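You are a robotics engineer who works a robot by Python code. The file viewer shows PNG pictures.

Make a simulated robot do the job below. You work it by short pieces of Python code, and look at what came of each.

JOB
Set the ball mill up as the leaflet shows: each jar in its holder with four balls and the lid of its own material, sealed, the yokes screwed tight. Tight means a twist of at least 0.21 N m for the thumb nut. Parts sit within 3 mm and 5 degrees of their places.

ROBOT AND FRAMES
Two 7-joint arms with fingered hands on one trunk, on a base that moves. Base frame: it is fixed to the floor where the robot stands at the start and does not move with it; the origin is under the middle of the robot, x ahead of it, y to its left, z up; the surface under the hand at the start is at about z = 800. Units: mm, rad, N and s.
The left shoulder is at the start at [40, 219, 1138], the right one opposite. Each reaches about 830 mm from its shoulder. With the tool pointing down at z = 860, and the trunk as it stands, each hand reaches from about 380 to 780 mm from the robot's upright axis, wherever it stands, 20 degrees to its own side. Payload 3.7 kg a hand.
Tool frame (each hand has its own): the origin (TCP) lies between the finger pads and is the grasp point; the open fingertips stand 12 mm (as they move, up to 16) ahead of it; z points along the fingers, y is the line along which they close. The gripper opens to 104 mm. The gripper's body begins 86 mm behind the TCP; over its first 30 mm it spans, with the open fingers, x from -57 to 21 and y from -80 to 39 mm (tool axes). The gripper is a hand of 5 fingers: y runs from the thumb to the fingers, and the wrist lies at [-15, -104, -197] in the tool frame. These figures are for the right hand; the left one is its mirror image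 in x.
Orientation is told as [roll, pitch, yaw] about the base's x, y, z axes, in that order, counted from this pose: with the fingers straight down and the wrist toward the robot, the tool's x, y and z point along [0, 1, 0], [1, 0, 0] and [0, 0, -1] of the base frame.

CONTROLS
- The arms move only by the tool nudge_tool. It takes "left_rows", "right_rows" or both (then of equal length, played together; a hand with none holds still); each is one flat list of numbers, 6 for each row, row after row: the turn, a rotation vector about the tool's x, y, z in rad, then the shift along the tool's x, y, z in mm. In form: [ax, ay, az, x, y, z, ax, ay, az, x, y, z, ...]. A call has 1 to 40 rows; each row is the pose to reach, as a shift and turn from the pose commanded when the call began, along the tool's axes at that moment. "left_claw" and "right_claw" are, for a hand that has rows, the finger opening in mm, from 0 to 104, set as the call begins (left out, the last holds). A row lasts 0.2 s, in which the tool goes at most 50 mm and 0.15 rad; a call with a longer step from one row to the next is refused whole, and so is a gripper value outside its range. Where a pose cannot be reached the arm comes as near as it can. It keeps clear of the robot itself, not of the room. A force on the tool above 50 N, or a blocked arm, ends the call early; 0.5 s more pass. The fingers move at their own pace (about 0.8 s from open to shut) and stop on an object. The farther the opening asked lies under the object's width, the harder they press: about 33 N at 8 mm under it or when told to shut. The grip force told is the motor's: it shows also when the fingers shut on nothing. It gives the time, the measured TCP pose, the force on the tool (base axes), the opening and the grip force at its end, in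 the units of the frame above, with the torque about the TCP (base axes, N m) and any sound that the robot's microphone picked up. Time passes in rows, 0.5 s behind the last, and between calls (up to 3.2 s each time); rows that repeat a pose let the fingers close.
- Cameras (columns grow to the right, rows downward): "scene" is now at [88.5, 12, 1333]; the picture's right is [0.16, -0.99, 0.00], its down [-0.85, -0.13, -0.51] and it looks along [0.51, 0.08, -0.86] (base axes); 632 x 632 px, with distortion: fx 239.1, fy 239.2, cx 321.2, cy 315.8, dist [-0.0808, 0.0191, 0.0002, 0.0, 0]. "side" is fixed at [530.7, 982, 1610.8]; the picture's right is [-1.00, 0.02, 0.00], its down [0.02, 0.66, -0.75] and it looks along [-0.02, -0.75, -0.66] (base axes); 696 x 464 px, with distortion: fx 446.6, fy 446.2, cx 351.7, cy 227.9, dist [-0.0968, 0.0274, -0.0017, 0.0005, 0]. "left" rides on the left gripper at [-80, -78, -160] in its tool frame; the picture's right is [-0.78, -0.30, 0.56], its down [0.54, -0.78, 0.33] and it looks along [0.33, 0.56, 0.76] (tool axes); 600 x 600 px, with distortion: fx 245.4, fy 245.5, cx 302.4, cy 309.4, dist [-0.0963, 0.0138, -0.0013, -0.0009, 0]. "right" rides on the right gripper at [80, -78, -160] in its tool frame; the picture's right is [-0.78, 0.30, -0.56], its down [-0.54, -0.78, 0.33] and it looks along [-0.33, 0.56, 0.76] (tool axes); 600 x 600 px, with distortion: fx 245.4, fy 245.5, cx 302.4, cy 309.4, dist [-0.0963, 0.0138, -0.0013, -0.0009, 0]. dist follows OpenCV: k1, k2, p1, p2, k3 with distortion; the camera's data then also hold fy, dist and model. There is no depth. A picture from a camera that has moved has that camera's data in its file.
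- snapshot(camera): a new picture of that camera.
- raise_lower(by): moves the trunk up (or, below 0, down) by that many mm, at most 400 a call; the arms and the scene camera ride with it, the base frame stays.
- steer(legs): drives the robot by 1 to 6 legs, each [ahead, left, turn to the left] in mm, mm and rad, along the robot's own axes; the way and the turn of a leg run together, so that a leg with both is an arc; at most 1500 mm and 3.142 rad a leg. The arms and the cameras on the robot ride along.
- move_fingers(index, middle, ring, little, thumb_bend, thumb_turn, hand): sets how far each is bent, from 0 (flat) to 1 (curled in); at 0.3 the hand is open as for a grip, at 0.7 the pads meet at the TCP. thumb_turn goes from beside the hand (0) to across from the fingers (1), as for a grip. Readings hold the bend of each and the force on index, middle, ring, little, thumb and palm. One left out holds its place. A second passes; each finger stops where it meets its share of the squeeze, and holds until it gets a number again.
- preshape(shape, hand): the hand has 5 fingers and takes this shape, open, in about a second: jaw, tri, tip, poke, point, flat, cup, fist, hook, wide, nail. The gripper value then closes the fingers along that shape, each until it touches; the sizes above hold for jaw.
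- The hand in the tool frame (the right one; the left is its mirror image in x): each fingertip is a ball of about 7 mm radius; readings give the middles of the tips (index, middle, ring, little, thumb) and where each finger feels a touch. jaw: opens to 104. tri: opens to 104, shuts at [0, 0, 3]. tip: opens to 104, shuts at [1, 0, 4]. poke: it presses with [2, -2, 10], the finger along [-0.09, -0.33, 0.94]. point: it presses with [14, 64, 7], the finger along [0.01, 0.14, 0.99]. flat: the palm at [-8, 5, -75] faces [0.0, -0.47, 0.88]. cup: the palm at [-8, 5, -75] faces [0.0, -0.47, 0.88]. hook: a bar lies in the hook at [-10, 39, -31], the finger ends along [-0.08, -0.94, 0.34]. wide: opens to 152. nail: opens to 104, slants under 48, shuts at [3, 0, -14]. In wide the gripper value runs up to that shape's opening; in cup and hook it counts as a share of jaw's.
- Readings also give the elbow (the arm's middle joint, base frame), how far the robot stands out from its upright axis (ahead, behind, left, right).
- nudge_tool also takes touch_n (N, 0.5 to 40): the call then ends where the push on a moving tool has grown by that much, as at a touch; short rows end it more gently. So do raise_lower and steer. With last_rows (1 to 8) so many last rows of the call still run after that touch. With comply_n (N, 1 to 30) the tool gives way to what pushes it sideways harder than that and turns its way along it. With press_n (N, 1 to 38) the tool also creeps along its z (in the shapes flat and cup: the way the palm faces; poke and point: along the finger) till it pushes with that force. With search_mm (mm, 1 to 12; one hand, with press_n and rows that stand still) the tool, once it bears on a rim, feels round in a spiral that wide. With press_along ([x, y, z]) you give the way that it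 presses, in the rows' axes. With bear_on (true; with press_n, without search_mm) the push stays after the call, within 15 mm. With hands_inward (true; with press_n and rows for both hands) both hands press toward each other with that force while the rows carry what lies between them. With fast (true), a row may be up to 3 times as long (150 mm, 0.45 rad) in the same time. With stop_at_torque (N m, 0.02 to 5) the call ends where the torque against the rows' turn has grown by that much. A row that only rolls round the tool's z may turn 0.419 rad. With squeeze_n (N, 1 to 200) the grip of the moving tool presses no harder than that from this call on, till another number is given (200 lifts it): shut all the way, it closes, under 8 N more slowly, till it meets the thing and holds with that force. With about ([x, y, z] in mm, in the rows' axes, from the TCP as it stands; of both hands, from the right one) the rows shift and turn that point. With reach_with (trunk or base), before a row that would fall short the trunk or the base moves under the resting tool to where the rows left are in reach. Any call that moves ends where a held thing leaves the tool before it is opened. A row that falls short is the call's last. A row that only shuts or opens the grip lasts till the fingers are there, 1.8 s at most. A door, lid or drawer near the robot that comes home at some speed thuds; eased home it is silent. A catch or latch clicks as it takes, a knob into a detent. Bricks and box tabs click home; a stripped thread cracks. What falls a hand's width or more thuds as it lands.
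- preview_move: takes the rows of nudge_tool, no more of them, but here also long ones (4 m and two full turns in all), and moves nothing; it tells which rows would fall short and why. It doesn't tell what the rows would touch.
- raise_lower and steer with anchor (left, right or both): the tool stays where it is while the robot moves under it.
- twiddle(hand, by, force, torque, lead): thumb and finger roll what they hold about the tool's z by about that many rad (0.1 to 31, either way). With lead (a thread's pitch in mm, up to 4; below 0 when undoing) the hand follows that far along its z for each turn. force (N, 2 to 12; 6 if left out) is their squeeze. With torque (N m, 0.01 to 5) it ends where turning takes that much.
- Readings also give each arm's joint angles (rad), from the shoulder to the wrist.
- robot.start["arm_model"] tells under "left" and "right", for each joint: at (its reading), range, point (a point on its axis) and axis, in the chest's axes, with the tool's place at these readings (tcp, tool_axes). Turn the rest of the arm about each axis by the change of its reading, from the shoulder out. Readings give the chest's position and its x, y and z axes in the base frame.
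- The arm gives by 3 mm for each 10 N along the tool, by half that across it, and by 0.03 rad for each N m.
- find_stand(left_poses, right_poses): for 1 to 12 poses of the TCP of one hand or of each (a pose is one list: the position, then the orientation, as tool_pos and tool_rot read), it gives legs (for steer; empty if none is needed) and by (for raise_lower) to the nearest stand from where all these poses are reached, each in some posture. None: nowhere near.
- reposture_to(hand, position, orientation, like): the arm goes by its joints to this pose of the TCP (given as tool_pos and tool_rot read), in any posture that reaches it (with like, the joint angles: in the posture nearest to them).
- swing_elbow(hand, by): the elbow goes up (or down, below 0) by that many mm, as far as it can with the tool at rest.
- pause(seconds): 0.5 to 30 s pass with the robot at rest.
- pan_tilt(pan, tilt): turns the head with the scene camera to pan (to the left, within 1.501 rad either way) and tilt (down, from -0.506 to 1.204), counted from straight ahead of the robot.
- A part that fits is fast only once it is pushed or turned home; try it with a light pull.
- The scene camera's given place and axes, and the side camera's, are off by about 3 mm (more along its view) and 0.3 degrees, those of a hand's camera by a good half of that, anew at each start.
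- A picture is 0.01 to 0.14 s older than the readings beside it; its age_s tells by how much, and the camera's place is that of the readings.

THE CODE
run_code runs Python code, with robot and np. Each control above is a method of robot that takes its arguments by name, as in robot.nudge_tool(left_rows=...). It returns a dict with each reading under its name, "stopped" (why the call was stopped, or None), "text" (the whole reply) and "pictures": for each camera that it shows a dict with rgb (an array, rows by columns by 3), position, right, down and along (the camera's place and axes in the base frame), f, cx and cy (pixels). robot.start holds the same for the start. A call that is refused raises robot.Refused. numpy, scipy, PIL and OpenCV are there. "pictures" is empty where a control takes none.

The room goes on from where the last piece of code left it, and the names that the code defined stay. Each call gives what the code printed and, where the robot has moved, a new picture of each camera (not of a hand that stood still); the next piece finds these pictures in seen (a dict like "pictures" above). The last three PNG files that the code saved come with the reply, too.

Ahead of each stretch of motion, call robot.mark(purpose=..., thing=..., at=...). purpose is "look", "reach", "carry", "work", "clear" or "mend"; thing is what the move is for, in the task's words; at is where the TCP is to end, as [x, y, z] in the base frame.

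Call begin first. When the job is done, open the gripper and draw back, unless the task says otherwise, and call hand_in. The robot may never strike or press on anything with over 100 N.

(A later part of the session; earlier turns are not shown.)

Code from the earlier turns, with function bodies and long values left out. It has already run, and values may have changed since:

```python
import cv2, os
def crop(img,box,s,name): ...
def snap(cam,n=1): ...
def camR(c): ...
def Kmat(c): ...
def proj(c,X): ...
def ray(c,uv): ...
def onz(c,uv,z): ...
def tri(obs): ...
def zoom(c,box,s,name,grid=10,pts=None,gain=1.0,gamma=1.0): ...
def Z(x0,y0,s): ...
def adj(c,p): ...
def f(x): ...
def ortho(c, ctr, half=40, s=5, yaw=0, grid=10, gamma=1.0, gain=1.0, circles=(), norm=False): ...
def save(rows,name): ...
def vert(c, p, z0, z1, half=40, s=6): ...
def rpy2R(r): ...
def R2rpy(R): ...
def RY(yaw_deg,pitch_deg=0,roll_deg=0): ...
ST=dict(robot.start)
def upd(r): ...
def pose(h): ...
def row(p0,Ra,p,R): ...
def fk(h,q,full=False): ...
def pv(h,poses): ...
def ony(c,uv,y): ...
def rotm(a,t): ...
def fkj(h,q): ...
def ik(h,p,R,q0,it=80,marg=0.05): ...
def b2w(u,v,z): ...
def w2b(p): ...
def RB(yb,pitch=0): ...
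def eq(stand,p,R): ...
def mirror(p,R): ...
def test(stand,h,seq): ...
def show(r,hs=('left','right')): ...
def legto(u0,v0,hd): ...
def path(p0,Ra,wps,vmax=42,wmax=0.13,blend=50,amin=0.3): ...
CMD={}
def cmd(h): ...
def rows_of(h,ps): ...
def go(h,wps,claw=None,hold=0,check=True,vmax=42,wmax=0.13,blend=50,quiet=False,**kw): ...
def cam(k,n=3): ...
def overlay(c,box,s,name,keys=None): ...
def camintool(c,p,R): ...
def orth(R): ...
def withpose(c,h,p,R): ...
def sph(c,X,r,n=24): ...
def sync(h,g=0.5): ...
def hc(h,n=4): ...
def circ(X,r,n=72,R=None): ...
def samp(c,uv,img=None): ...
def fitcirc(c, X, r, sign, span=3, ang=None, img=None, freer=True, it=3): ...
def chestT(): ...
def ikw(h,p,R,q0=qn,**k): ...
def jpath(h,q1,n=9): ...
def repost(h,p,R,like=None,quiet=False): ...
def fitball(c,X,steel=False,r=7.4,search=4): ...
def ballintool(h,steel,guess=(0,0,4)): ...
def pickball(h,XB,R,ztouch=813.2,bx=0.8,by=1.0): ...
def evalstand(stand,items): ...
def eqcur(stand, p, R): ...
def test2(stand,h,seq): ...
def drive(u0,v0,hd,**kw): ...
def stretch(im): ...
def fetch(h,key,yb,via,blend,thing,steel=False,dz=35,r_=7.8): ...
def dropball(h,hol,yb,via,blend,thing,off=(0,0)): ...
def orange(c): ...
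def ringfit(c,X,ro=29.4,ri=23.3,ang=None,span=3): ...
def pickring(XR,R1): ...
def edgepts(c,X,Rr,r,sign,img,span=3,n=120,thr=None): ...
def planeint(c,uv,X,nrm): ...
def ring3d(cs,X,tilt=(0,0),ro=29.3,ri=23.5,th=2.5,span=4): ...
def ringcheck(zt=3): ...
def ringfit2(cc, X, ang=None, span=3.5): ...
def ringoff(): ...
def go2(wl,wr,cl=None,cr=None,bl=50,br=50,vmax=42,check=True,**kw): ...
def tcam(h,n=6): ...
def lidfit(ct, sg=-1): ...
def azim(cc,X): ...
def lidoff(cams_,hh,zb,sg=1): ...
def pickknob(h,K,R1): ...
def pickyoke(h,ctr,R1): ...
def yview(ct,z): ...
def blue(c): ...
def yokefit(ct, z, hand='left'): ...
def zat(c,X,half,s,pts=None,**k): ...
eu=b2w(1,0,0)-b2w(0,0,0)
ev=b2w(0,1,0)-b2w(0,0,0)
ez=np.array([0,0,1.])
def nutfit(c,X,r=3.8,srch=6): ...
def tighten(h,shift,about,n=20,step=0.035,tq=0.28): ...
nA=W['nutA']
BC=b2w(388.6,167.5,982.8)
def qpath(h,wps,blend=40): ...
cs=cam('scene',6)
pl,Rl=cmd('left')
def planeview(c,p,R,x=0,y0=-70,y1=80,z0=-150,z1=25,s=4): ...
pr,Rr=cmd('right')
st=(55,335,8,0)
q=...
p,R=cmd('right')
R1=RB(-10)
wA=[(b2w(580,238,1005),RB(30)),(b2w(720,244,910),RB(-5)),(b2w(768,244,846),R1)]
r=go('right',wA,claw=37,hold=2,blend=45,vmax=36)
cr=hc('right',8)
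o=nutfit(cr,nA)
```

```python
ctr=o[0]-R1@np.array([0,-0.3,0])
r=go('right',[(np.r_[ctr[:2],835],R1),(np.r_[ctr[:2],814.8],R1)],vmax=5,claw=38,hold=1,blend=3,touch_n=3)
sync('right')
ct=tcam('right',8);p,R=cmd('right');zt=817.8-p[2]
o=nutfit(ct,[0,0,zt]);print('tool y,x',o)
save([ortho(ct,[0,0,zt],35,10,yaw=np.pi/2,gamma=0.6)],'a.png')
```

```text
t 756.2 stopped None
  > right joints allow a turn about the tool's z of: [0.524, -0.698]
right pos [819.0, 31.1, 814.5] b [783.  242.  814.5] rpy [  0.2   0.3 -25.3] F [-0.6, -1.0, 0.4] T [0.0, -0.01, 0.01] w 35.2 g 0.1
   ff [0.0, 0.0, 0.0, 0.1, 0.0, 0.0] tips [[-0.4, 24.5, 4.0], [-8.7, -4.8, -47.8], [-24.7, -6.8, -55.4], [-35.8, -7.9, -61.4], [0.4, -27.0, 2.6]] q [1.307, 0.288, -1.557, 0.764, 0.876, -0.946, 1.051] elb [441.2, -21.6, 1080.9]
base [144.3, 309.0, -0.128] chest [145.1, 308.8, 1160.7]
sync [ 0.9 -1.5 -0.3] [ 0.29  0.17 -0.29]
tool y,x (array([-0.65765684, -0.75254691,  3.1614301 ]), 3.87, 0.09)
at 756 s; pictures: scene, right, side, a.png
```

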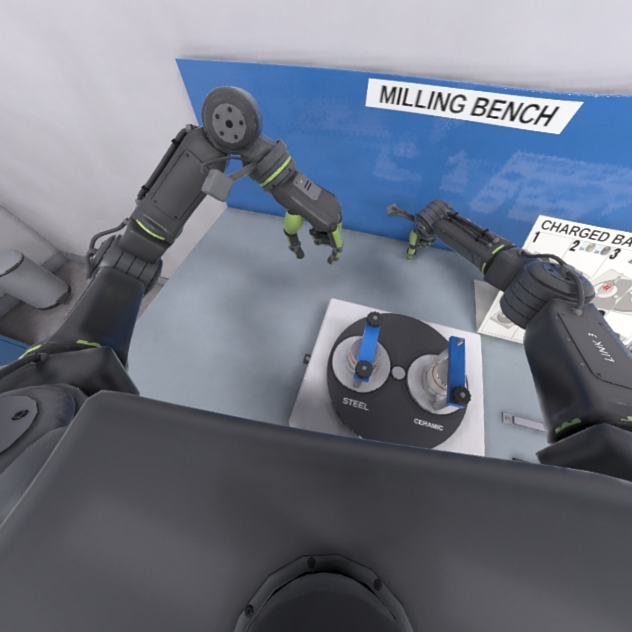

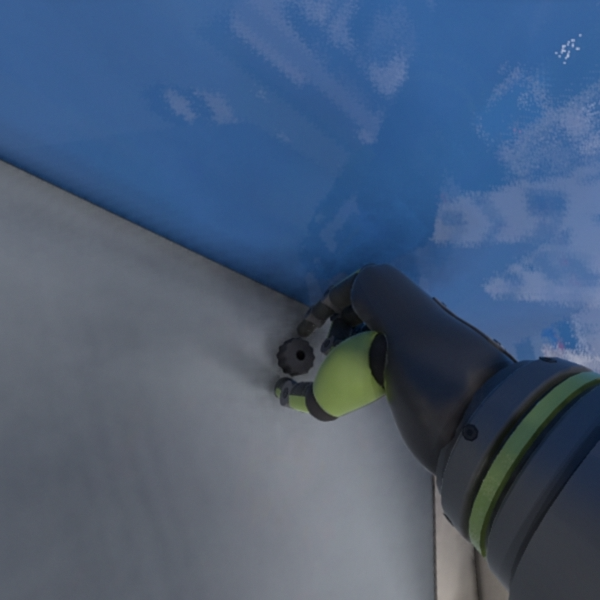

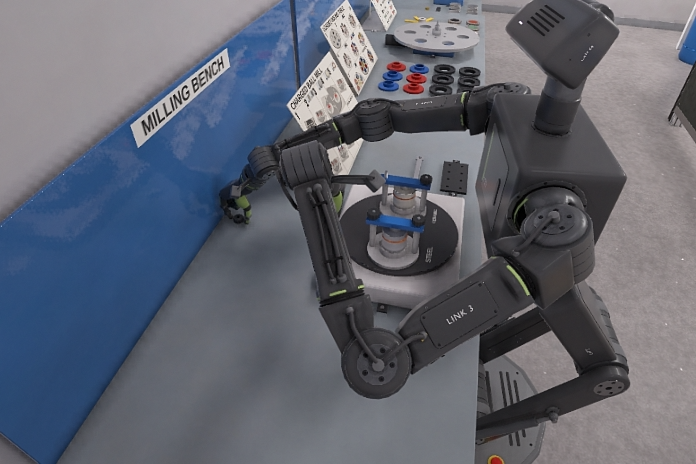

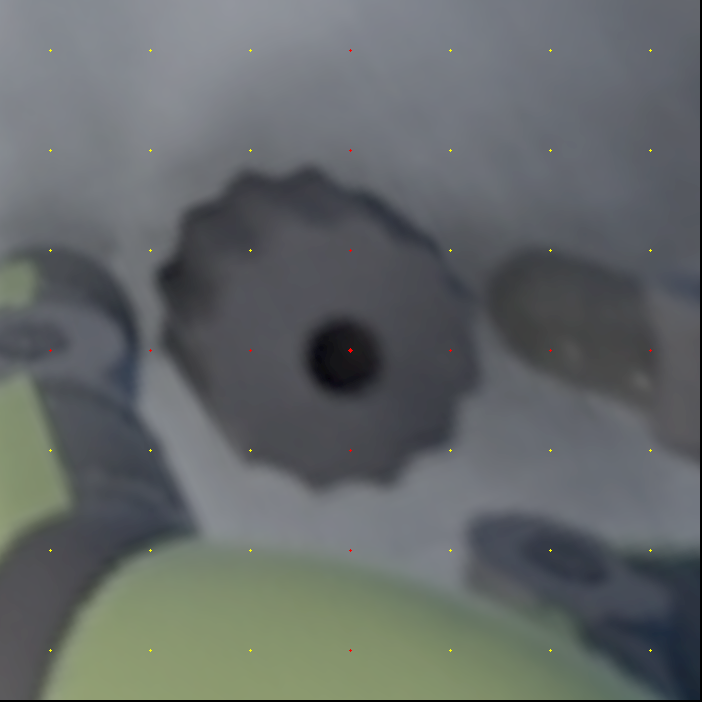

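```python
p,R=cmd('right')
r=go('right',[(p,R)],claw=16,hold=4,squeeze_n=9,quiet=True);print(r['right_finger forces'],r['right_touch'],r['right_width'])
assert min(r['right_finger forces'][0],r['right_finger forces'][4])>4
ct=tcam('right',8);o=nutfit(ct,[0,0,zt]);print('tool y,x',o)
robot.mark(purpose="carry",thing="thumb nut to the ceramic jar's back stud",at=[float(v) for v in BC+14*ez])
r=go('right',[(p+14*ez-4*eu,R)],vmax=8,quiet=True);print(r['stopped'],r['right_touch'])
ct=tcam('right',8);o=nutfit(ct,[0,0,zt]);print('tool y,x',o)
assert r['right_touch'][0] is not None
R1=RB(100);off=np.array([o[0][1],o[0][0],0]);pH=BC+20*ez-R1@off
wA=[(b2w(720,244,910),RB(-3)),(b2w(570,225,1010),RB(40)),(pH+24*ez,R1),(pH,R1)]
print(qpath('right',wA)[::2].round(2))
r=go('right',wA,vmax=38,hold=2,blend=35)
sync('right');CMD.pop('left',None);sync('left')
cl=hc('left',6);cr=hc('right',6);cs=cam('scene',6);cd=cam('side',6)
ct=tcam('right',8);o=nutfit(ct,[0,0,zt]);print('tool y,x',o)
save([[vert(c,BC,935,1025,half=20,s=9) for c in (cl,cr,cs,cd)]],'a.png')
for c in (cl,cr,cs,cd):
    d=w2b(BC)[:2]-w2b(c['position'])[:2];d/=np.linalg.norm(d);print(w2b(c['position']).round(0),'e',np.round([d[1],-d[0]],3))
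```

```text
[8.1, 0.0, 0.0, 0.0, 8.2, 0.0] [[-0.7, 12.8, 4.0], None, None, None, [1.1, -15.2, 3.3]] 24.4
tool y,x (array([-0.47801938, -0.41692758,  3.1614301 ]), 3.89, 0.09)
None [[0.4, 13.5, 3.6], None, None, None, [1.2, -14.6, 3.1]]
tool y,x (array([-0.49978365, -0.43701721,  3.1614301 ]), 3.9, 0.09)
[[ 769.34  242.92  841.31    1.27    0.36   -1.39    0.94    0.76   -1.08    1.03    0.03]
 [ 728.54  243.38  895.98    1.25    0.5    -1.24    1.29    0.72   -1.28    1.      0.01]
 [ 686.96  239.81  932.03    1.26    0.64   -1.2     1.54    0.82   -1.31    0.88    0.01]
 [ 636.32  233.4   965.79    1.29    0.79   -1.18    1.76    1.     -1.28    0.7     0.01]
 [ 584.82  226.36  998.52    1.33    0.92   -1.15    1.92    1.22   -1.26    0.49    0.01]
 [ 539.31  215.31 1012.65    1.33    1.04   -1.1     2.02    1.43   -1.23    0.23    0.02]
 [ 495.53  201.63 1016.88    1.28    1.13   -1.03    2.09    1.64   -1.22   -0.06    0.02]
 [ 451.49  187.81 1020.94    1.23    1.21   -0.96    2.15    1.84   -1.26   -0.33    0.02]
 [ 415.9   176.64 1023.98    1.18    1.25   -0.9     2.18    2.     -1.34   -0.58    0.02]
 [ 388.08  167.92 1014.5     1.12    1.31   -0.87    2.24    2.06   -1.35   -0.7     0.03]]
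t 764.3 stopped None
  > right joints allow a turn about the tool's z of: [0.698, -2.967]
right pos [417.7, 62.3, 1001.5] b [ 387.3  168.3 1001.5] rpy [ 0.1 -0.3 85.1] F [-0.1, 0.4, -1.0] T [0.01, 0.01, 0.01] w 24.4 g 8.8
   ff [8.0, 0.1, 0.0, 0.1, 8.0, 0.1] tips [[-0.1, 17.9, 4.1], [-8.0, -2.3, -59.1], [-25.1, -4.7, -66.6], [-37.1, -5.2, -70.9], [0.3, -20.2, 3.0]] q [1.405, 1.368, -1.253, 2.25, 2.087, -1.229, -0.775] elb [196.7, -226.2, 1154.1]
    right_mean force [0.02, -0.04, -0.07]
    right_touch [[0.0, 13.5, 3.8], None, None, None, [1.2, -14.7, 1.9]]
base [144.3, 309.0, -0.128] chest [144.7, 306.7, 1163.3]
sync [-0.3  0.  -1.2] [0.41 0.02 0.16]
tool y,x (array([-0.49520689, -0.35515973,  3.1614301 ]), 3.91, 0.01)
[ 359.  532. 1205.] e [-0.997 -0.081]
[ 323.   77. 1162.] e [ 0.811 -0.585]
[ 144.  356. 1360.] e [-0.612 -0.791]
[ 259. 1085. 1609.] e [-0.99 -0.14]
at 764 s; pictures: scene, right, side, a.png
```

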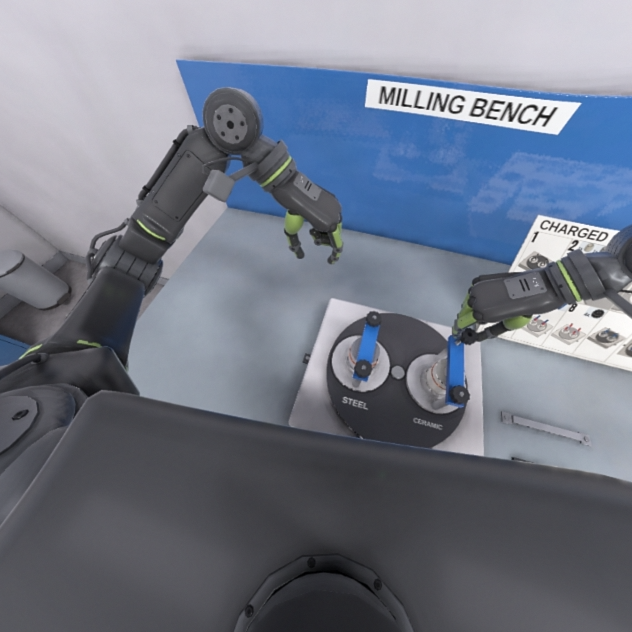

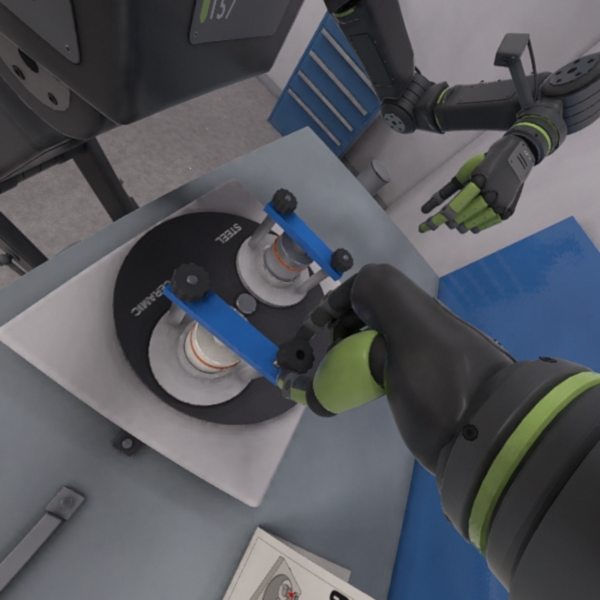

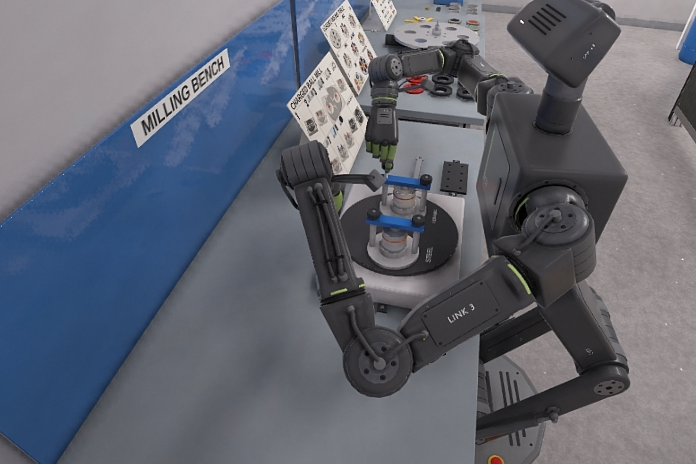

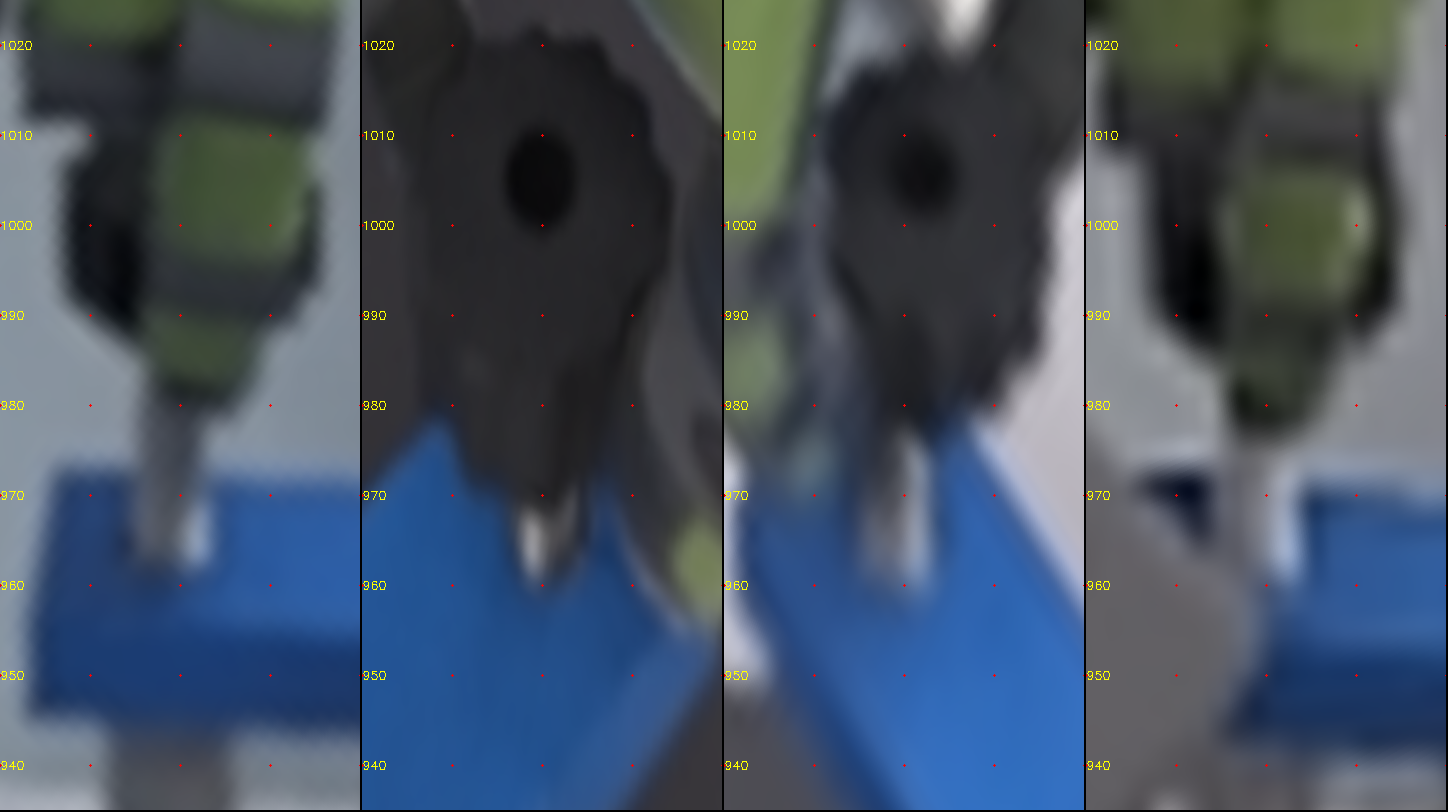

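```python
p,R=cmd('right')
r=go('right',[(p+1.9*eu+1.5*ev-2.2*ez,R)],vmax=1.2,hold=1,quiet=True);print(r['right_tool_pos'],r['right_wrist_force'])
cl=hc('left',6);cr=hc('right',6);cs=cam('scene',6);cd=cam('side',6)
save([[vert(c,BC,935,1025,half=20,s=9) for c in (cl,cr,cs,cd)]],'a.png')
```

```text
[419.5, 63.0, 999.0] [0.7, 0.8, -0.3]
at 766 s; pictures: scene, side, a.png
```

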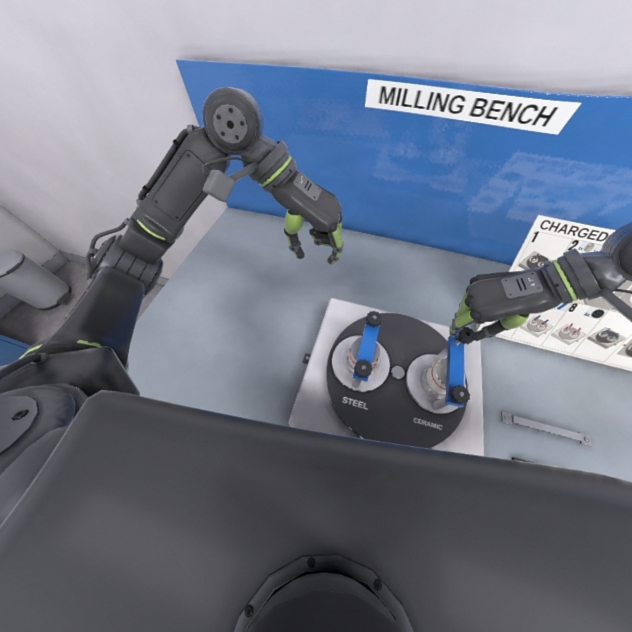

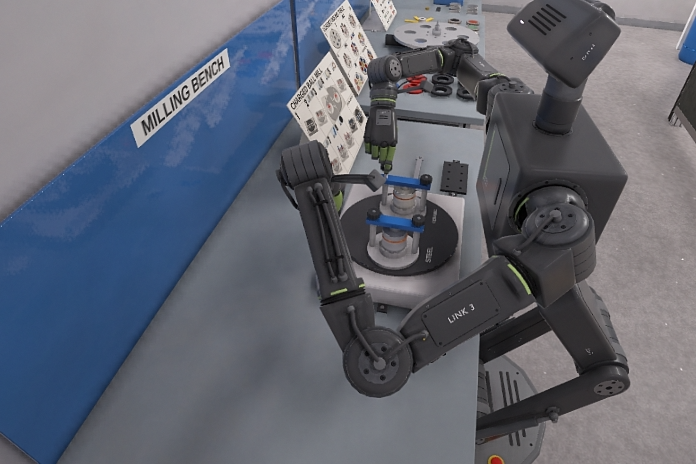

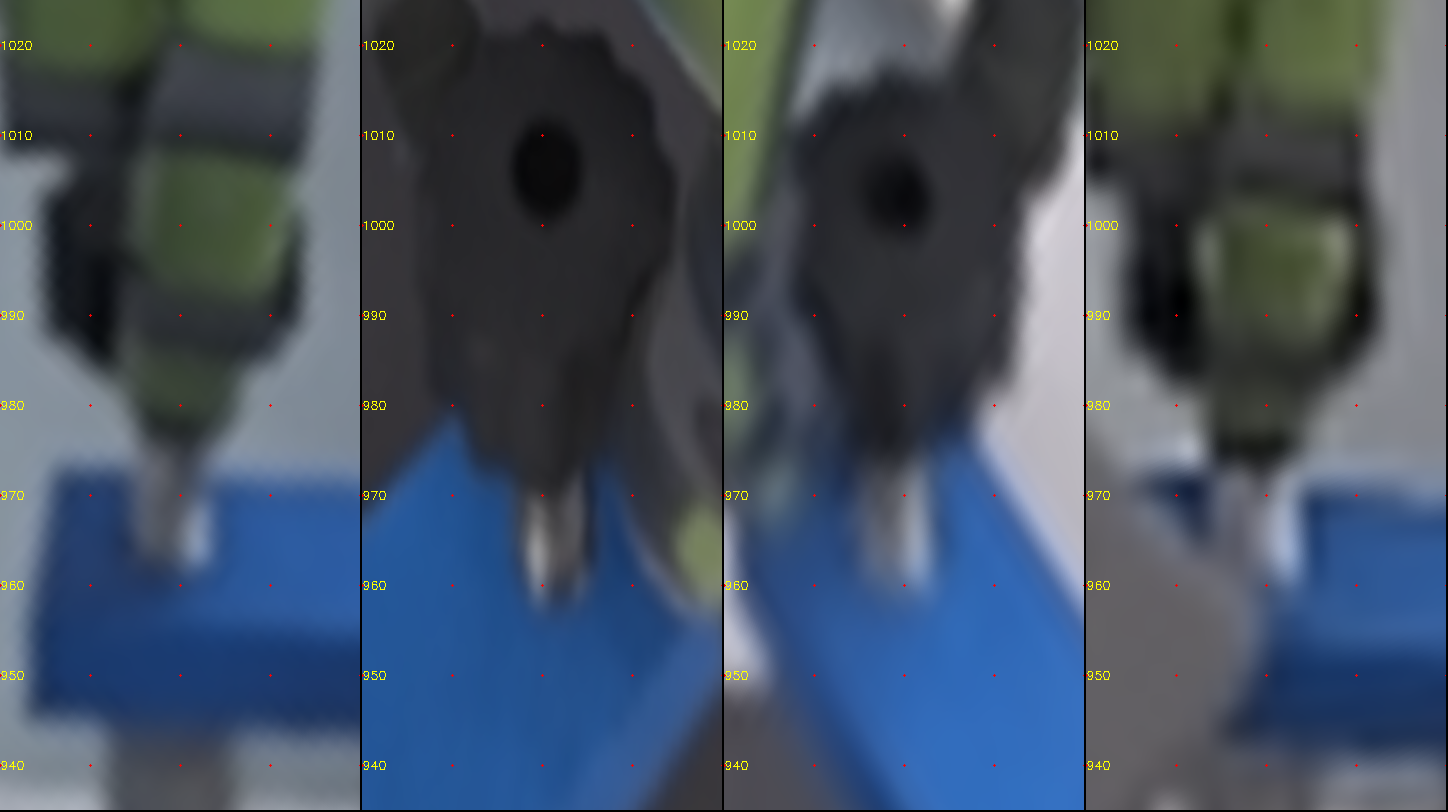

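```python
p,R=cmd('right')
r=go('right',[(p-24*ez,R)],vmax=1.6,touch_n=3.5)
sync('right')
cl=hc('left',6);cr=hc('right',6);cs=cam('scene',6)
ct=tcam('right',8);o=nutfit(ct,[0,0,zt]);print('tool y,x',o)
save([[vert(c,BC,935,1025,half=20,s=9) for c in (cl,cr,cs)]],'a.png')
```

```text
t 769.2 stopped stopped in row 15 (right hand): the force on the tool changed by as much as was asked; the commanded pose now lies on the row's line, as far along as the tool got
  > right joints allow a turn about the tool's z of: [0.698, -2.967]
  > stopped in row 15 (right hand): the force on the tool changed by as much as was asked; the commanded pose now lies on the row's line, as far along as the tool got
right pos [419.8, 62.8, 982.2] b [389.2 169.3 982.2] rpy [ 0.1 -0.3 85.1] F [0.4, -0.8, 1.3] T [-0.03, -0.02, -0.02] w 24.7 g 9.0
   ff [8.3, 0.0, 0.0, 0.0, 8.7, 0.0] tips [[-0.1, 17.9, 4.1], [-8.0, -2.3, -59.1], [-25.1, -4.7, -66.6], [-37.1, -5.2, -70.9], [0.3, -20.2, 3.0]] q [1.424, 1.368, -1.346, 2.251, 2.051, -1.175, -0.803] elb [201.0, -226.8, 1155.7]
    right_touch [[0.0, 12.6, 4.3], None, None, None, [0.8, -14.8, 2.7]]
base [144.3, 309.0, -0.128] chest [144.6, 306.7, 1163.1]
tool y,x (array([-0.29569845, -0.53820061,  3.1614301 ]), 4.03, 0.1)
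at 769 s; pictures: scene, right, side, a.png
```

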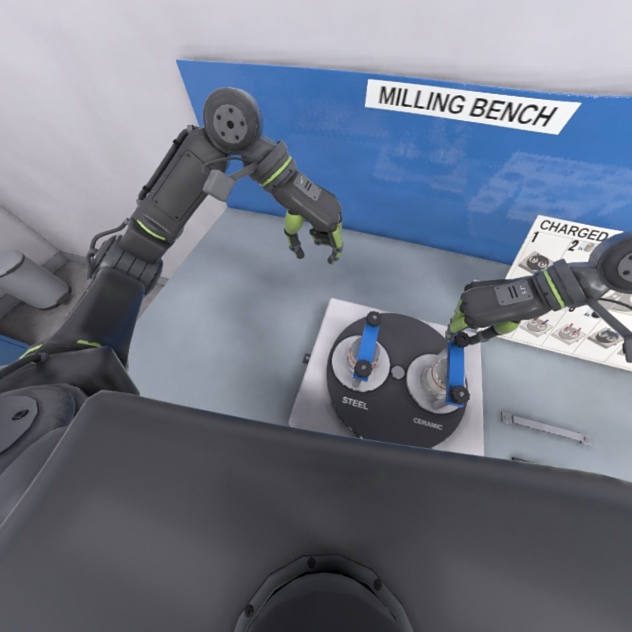

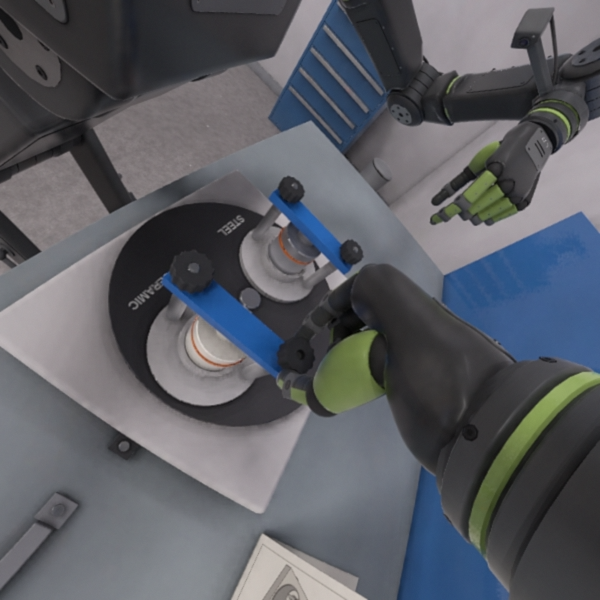

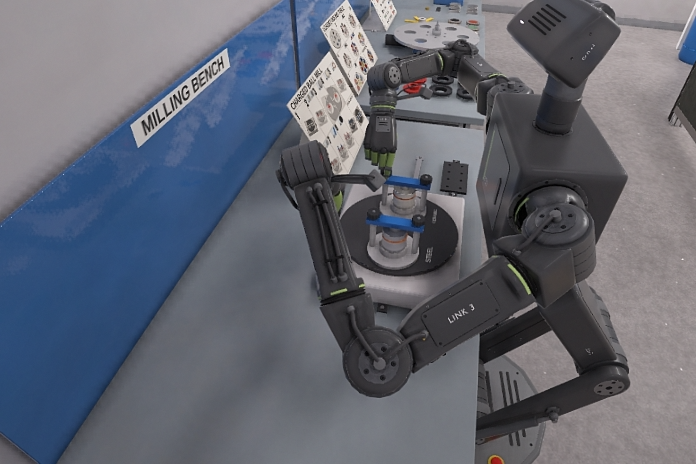

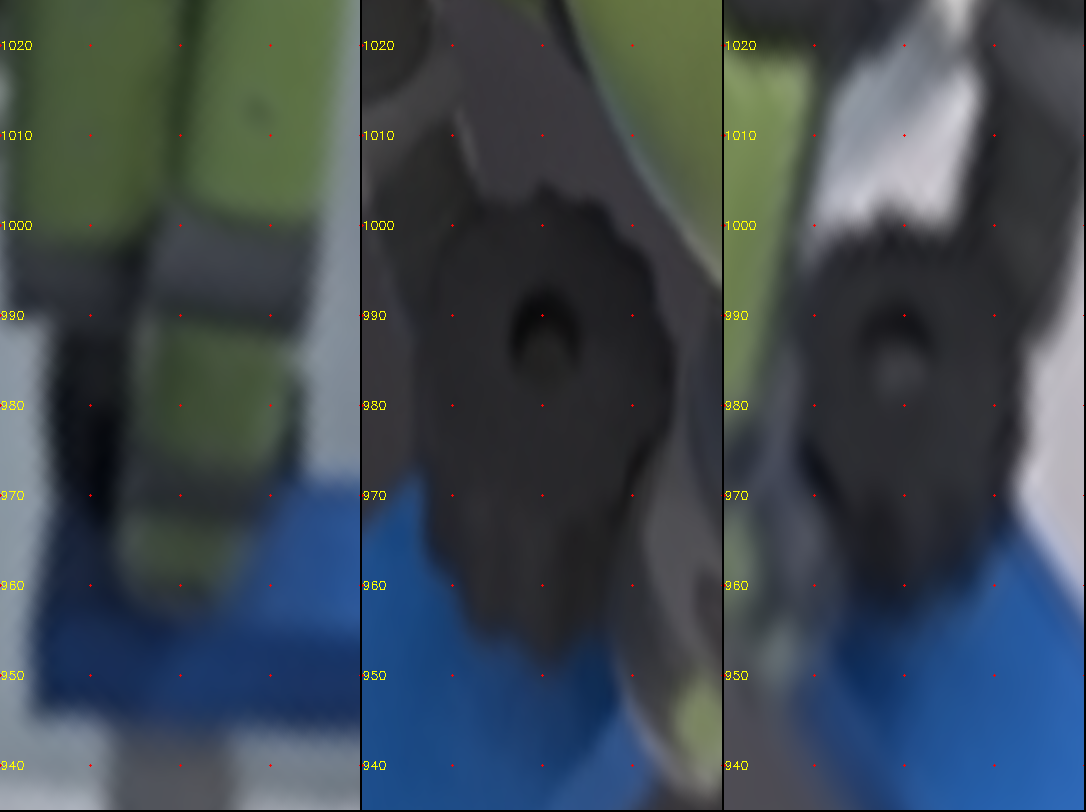

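```python
robot.mark(purpose="work",thing="thumb nut on the ceramic jar's back stud",at=[float(v) for v in BC-6*ez])
r=upd(robot.twiddle(hand='right',by=21,force=8,torque=0.28,lead=1.3));CMD.pop('right',None);show(r,('right',))
sync('right')
cr=hc('right',6);cl=hc('left',6);cs=cam('scene',6)
save([[vert(c,BC,935,1025,half=20,s=9) for c in (cl,cr,cs)]],'a.png')
```

```text
t 826.5 stopped None
  > fingers rolled: 21.066
  > strokes: 29
right pos [418.0, 64.4, 977.5] b [387.1 170.4 977.5] rpy [ 0.1 -0.3 85. ] F [-0.6, 0.0, -0.8] T [0.0, -0.01, 0.01] w 27.3 g 0.1
   ff [0.1, 0.1, 0.0, 0.0, 0.0, 0.0] tips [[8.1, 21.3, 4.5], [-8.2, -3.5, -50.9], [-25.1, -6.0, -59.6], [-36.5, -6.2, -65.9], [-8.3, -22.0, 4.0]] q [1.414, 1.368, -1.351, 2.251, 2.042, -1.164, -0.808] elb [199.0, -226.4, 1154.1]
base [144.3, 309.0, -0.128] chest [144.6, 306.7, 1163.1]
at 827 s; pictures: scene, right, side, a.png
```

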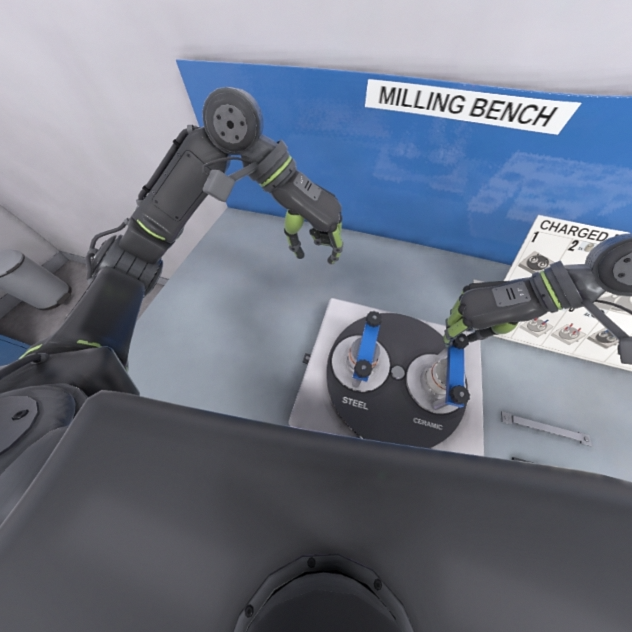

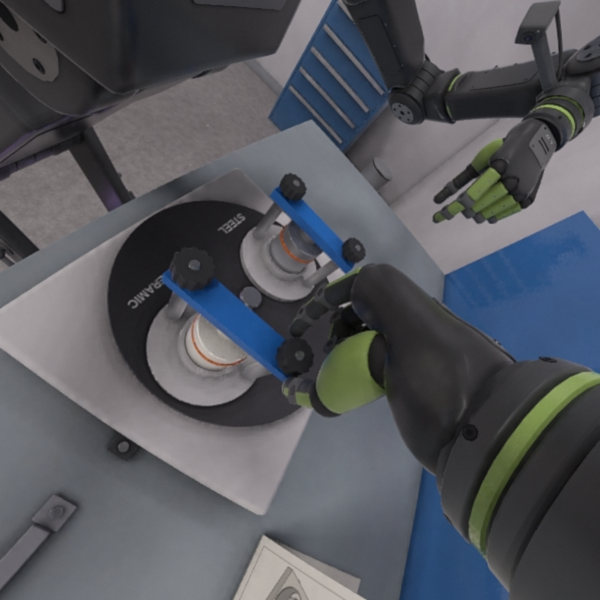

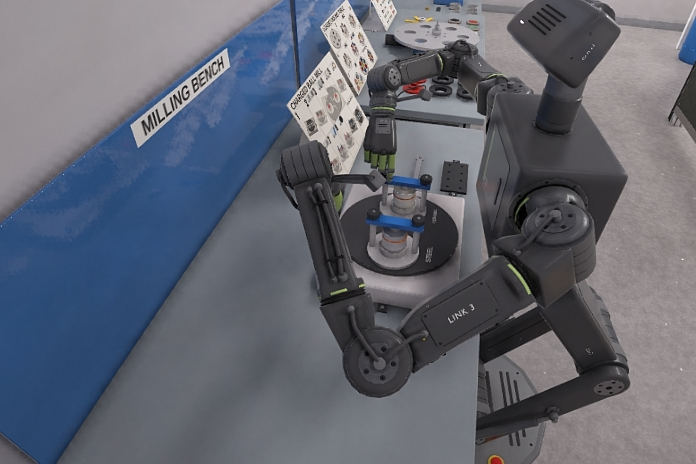

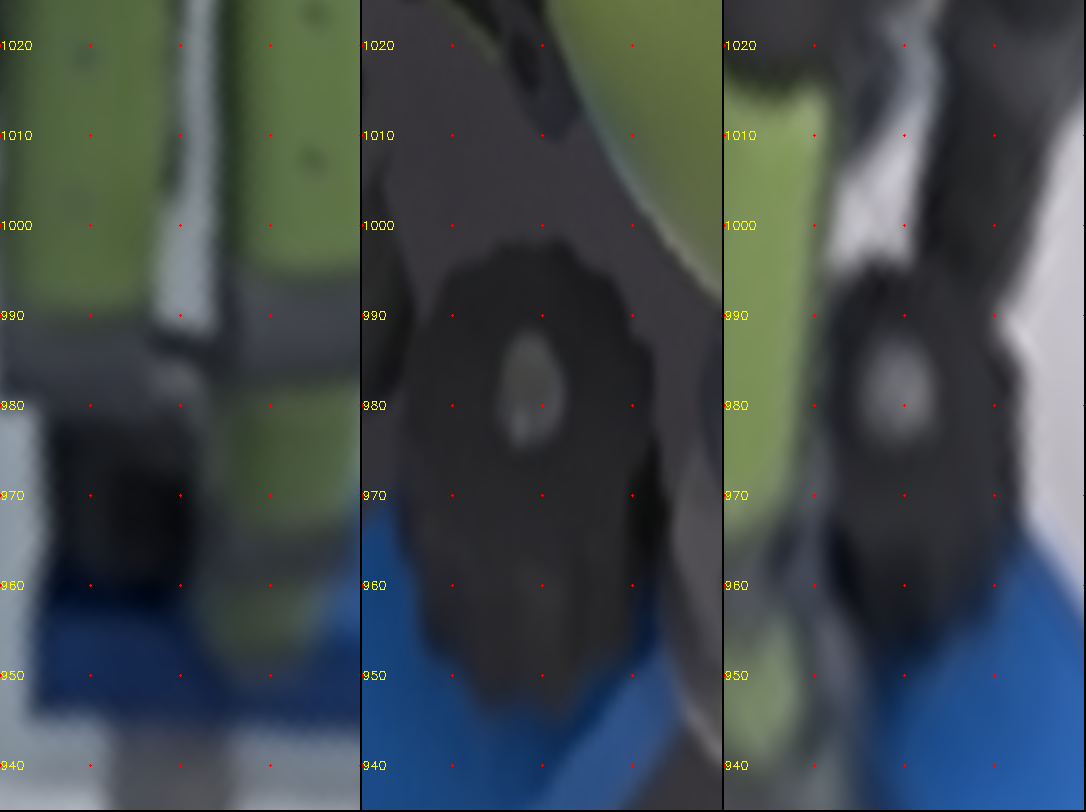

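```python
r=upd(robot.twiddle(hand='right',by=7,force=12,torque=0.29,lead=1.0));CMD.pop('right',None);show(r,('right',))
sync('right')
cr=hc('right',6);cl=hc('left',6);cs=cam('scene',6)
save([[vert(c,BC,935,1025,half=20,s=9) for c in (cl,cr,cs)]],'a.png')
ct1=tcam('right',8)
save([ortho(c,[0,0,981.5-cmd('right')[0][2]],30,10,yaw=np.pi/2,gamma=0.5) for c in (ct1,)],'b.png')
```

```text
t 888.5 stopped None
  > fingers rolled: 5.707
  > strokes: 8
right pos [433.0, 53.2, 973.2] b [404.5 163.5 973.2] rpy [ 0.5 -0.3 63.5] F [0.5, -0.8, 0.1] T [0.03, 0.0, 0.01] w 31.0 g 0.0
   ff [0.0, 0.1, 0.0, 0.0, 0.0, 0.1] tips [[-0.1, 21.9, 4.0], [-8.4, -4.0, -48.2], [-25.3, -7.1, -55.9], [-36.2, -7.5, -61.7], [-0.1, -24.3, 3.3]] q [1.159, 1.445, -1.07, 2.328, 1.85, -1.068, -0.412] elb [169.6, -231.1, 1141.2]
    right_mean force [1.88, -1.59, -0.13]
base [144.3, 309.0, -0.128] chest [144.1, 306.9, 1155.3]
at 889 s; pictures: scene, right, side, a.png, b.png
```

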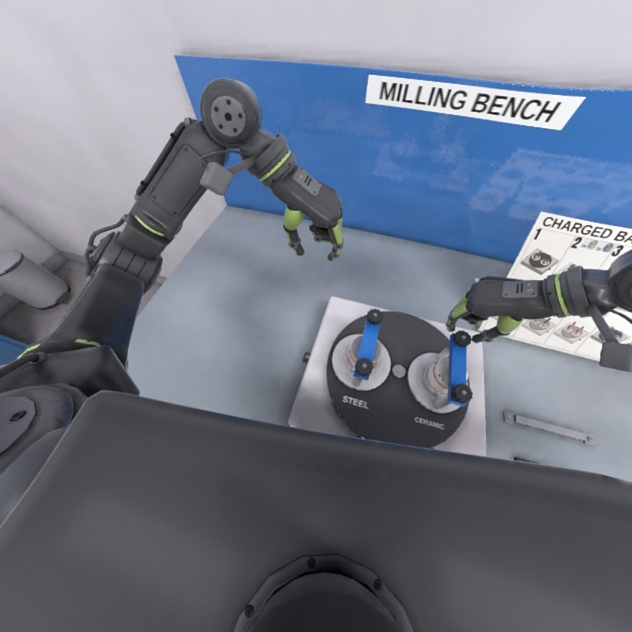

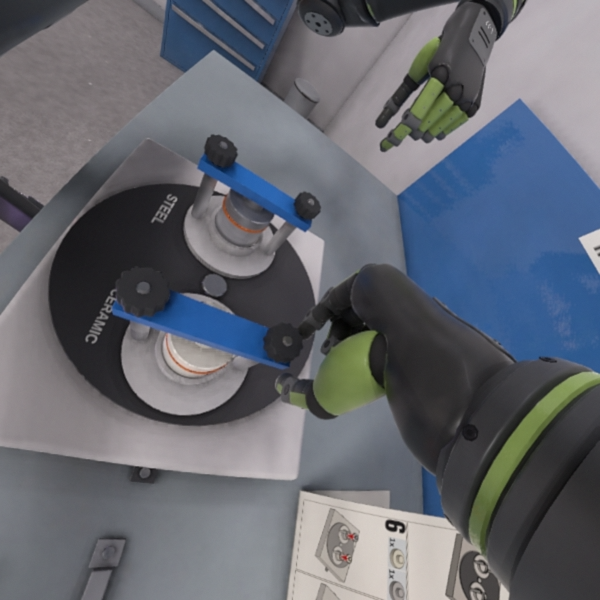

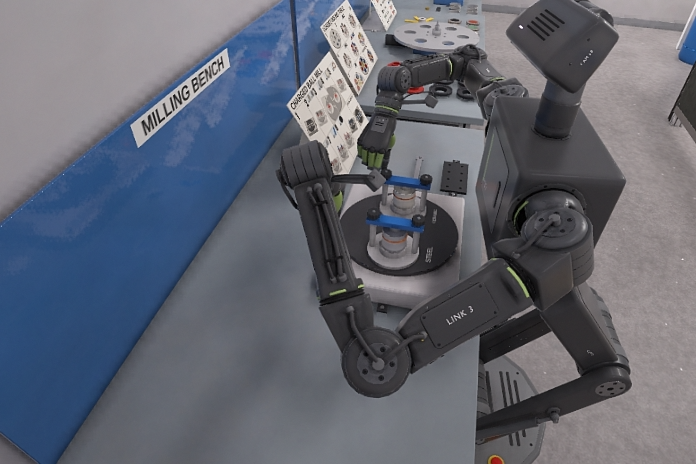

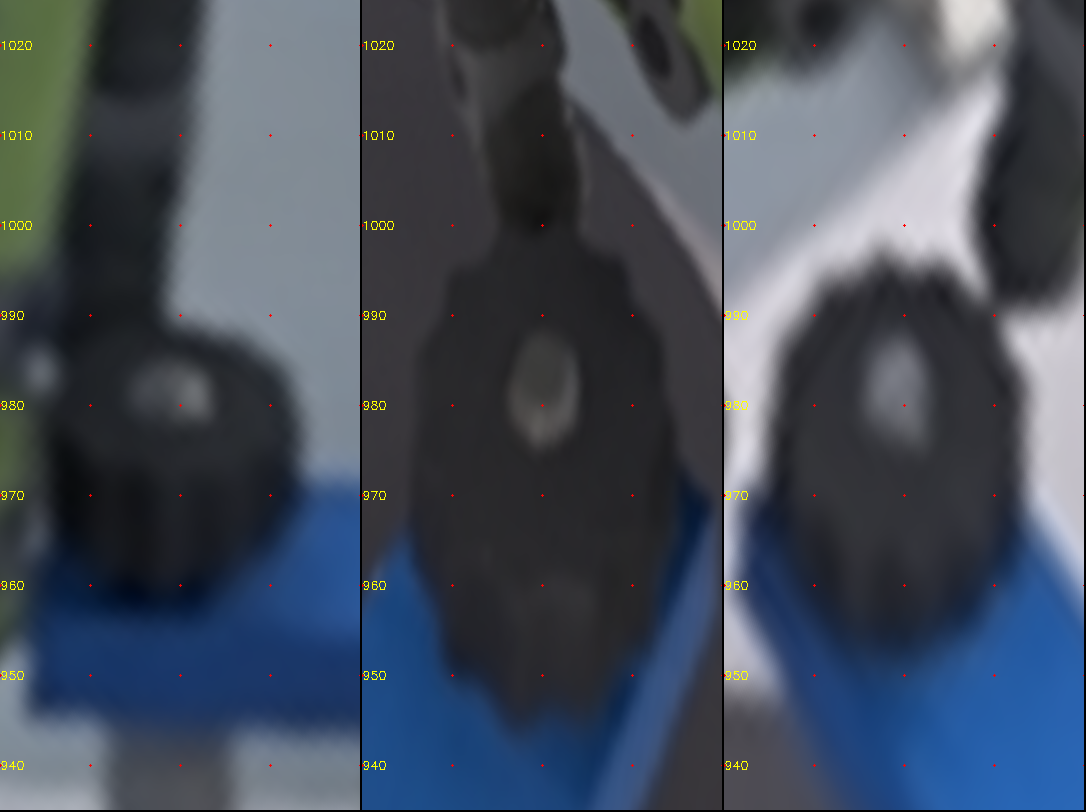

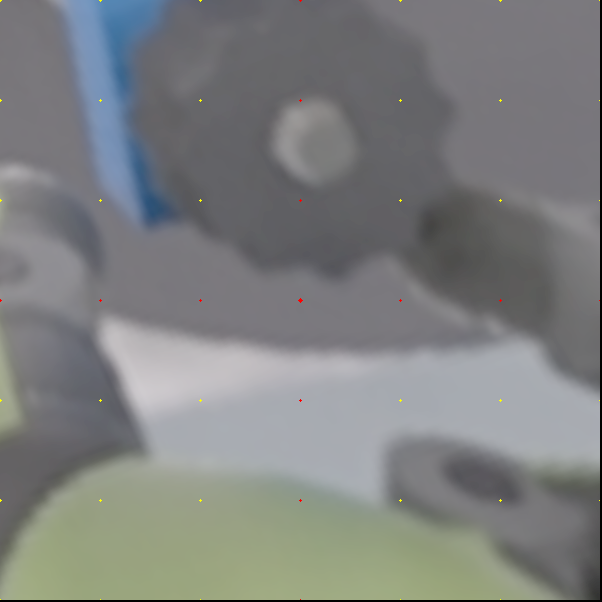

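```python
print([l for l in r['text'].split('\n') if 'sound' in l.lower() or 'heard' in l.lower() or 'crack' in l.lower()])
robot.mark(purpose="mend",thing="grip on the last thumb nut",at=[float(v) for v in BC-6*ez])
p,R=cmd('right')
r=go('right',[(p+22*ez,R),(b2w(388.9,168.3,998),RB(100))],blend=8,vmax=14,hold=1,quiet=True);print(r['stopped'],r['right_tool_pos'],r['right_wrist_force'])
r=upd(robot.preshape(shape='tri',hand='right'));show(r,('right',))
sync('right',0.7)
cr=hc('right',8)
save([ortho(cr,np.r_[BC[:2],982],30,10,yaw=np.radians(-15),gamma=0.5)],'a.png');print(w2b(cmd('right')[0]))
```

```text
[]
None [420.0, 61.9, 998.4] [-0.2, 0.1, -0.1]
t 891.1 stopped None
right pos [420.2, 61.8, 998.5] b [389.9 168.4 998.5] rpy [-0.1 -0.1 84.9] F [-0.1, 0.9, 0.0] T [0.0, 0.01, -0.04] w 95.3 g 0.1
   ff [0.1, 0.1, 0.1, 0.0, 0.1, 0.1] tips [[8.2, 57.1, 2.9], [-8.8, 54.7, 4.2], [-25.3, -7.1, -55.9], [-36.2, -7.5, -61.7], [-0.3, -59.0, 1.7]] q [1.201, 1.335, -1.002, 2.246, 2.054, -1.29, -0.728] elb [201.7, -226.5, 1132.8]
base [144.3, 309.0, -0.128] chest [144.2, 306.9, 1155.3]
sync [0.4 0.4 0.4] [ 0.06 -0.15 -0.08]
[389.0938933  168.66128239 998.24640252]
at 894 s; pictures: scene, right, side, a.png
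```

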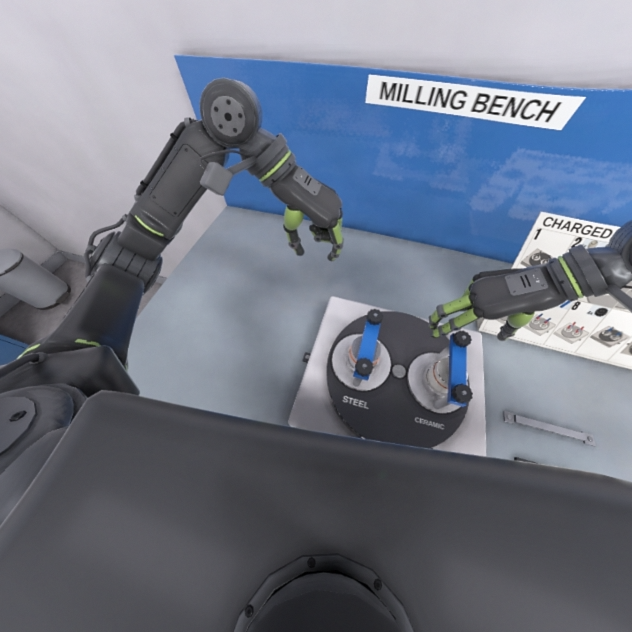

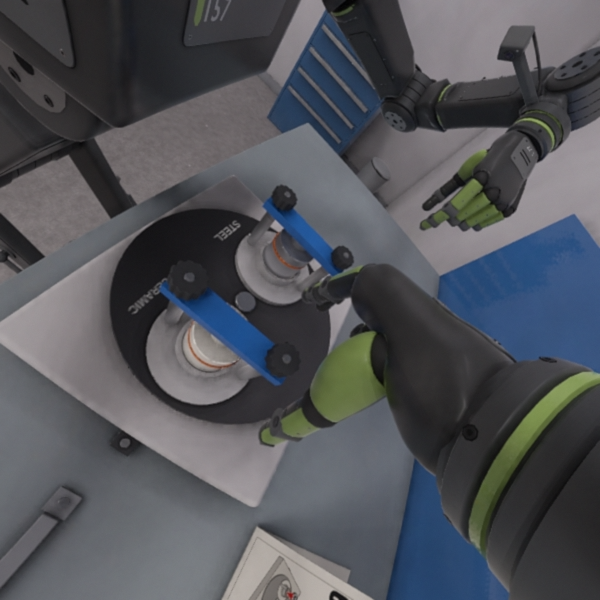

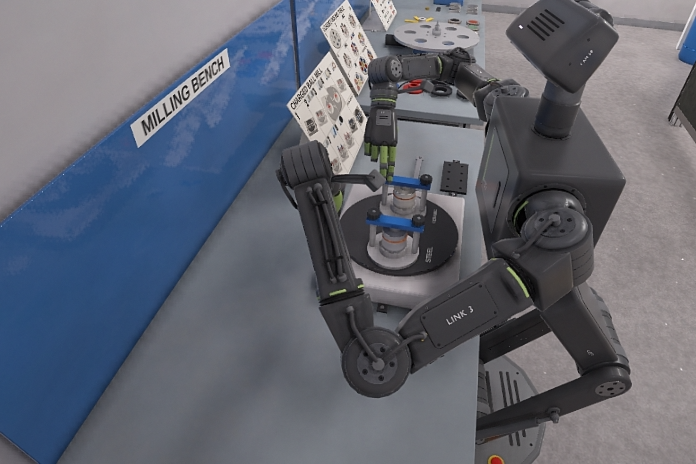

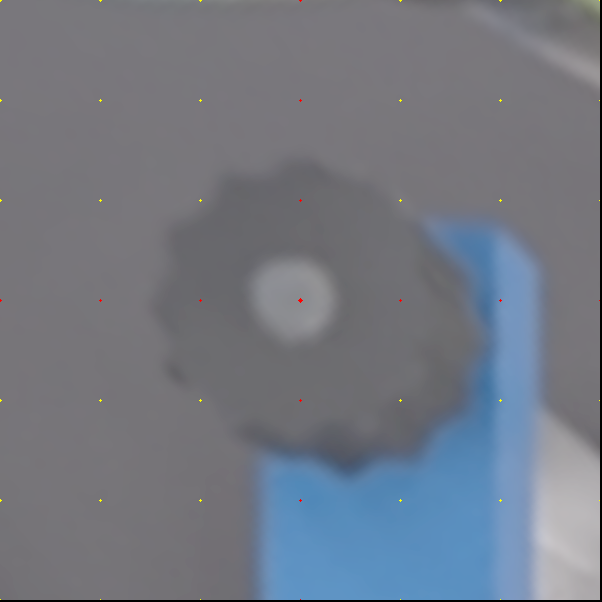

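```python
robot.mark(purpose="work",thing="thumb nut on the ceramic jar's back stud",at=[float(v) for v in BC-6*ez])
R1=cmd('right')[1]
pt=b2w(388.9,168.2,976.6)
r=go('right',[(pt,R1)],vmax=6,claw=38,hold=1,quiet=True);print(r['right_tool_pos'],pt,r['right_wrist_force'])
ct0=tcam('right',8)
if np.linalg.norm(np.array(r['right_tool_pos'])-pt)<2.8:
    r=go('right',[(pt,R1)],claw=10,hold=4,squeeze_n=26)
    ct1=tcam('right',8)
    F=np.array(r['right_wrist_force'])
    if np.hypot(*F[:2])<6:
        r=tighten('right',[0,0,0],[-0.3,0,0],n=18,step=0.03,tq=0.28)
sync('right')
ct2=tcam('right',8)
save([ortho(c,[0,0,4.8],25,8,yaw=np.pi/2,gamma=0.5) for c in (ct0,ct1,ct2)],'a.png')
```

```text
[420.0, 62.4, 977.6] [419.18191723  61.81399734 976.6       ] [0.0, 0.2, -0.1]
t 897.7 stopped None
  > right joints allow a turn about the tool's z of: [0.698, -2.967]
right pos [419.9, 61.4, 976.8] b [389.7 168.  976.8] rpy [-0.1  0.1 84.9] F [0.4, -2.8, 0.1] T [-0.04, -0.02, -0.05] w 18.9 g 25.6
   ff [11.9, 12.4, 0.1, 0.0, 24.1, 0.1] tips [[10.1, 17.1, 4.2], [-9.2, 16.6, 2.9], [-24.7, -5.5, -63.4], [-35.9, -5.3, -69.9], [0.3, -17.5, 3.3]] q [1.147, 1.347, -1.028, 2.255, 2.011, -1.241, -0.761] elb [198.0, -225.7, 1128.9]
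    right_mean force [-0.18, -1.74, 0.07]
    right_touch [[7.3, 14.5, 3.3], [-5.8, 14.3, 3.7], None, None, [0.5, -12.8, 3.7]]
base [144.3, 309.0, -0.128] chest [144.4, 307.2, 1155.5]
t 903.1 stopped stopped in row 16 (right hand): the torque grew by the amount asked; the commanded pose is now the measured one
  > right joints allow a turn about the tool's z of: [0.175, -3.316]
  > stopped in row 16 (right hand): the torque grew by the amount asked; the commanded pose is now the measured one
right pos [421.2, 60.7, 977.3] b [391.1 167.6 977.3] rpy [-0.5 -0.2 63.5] F [0.8, -4.6, 0.7] T [0.03, -0.01, 0.26] w 18.2 g 26.5
   ff [16.1, 7.4, 0.1, 0.0, 28.1, 0.0] tips [[7.9, 16.7, 3.7], [-10.0, 15.6, 2.7], [-24.9, -5.3, -65.5], [-37.4, -5.3, -69.7], [-2.1, -18.4, 2.9]] q [1.127, 1.461, -1.023, 2.393, 1.822, -1.061, -0.358] elb [166.1, -229.3, 1145.1]
    right_touch [[7.4, 12.8, 4.4], [-6.8, 10.9, 3.2], None, None, [-1.2, -13.0, 3.6]]
base [144.3, 309.0, -0.128] chest [144.2, 306.8, 1155.6]
at 903 s; pictures: scene, right, side, a.png
```

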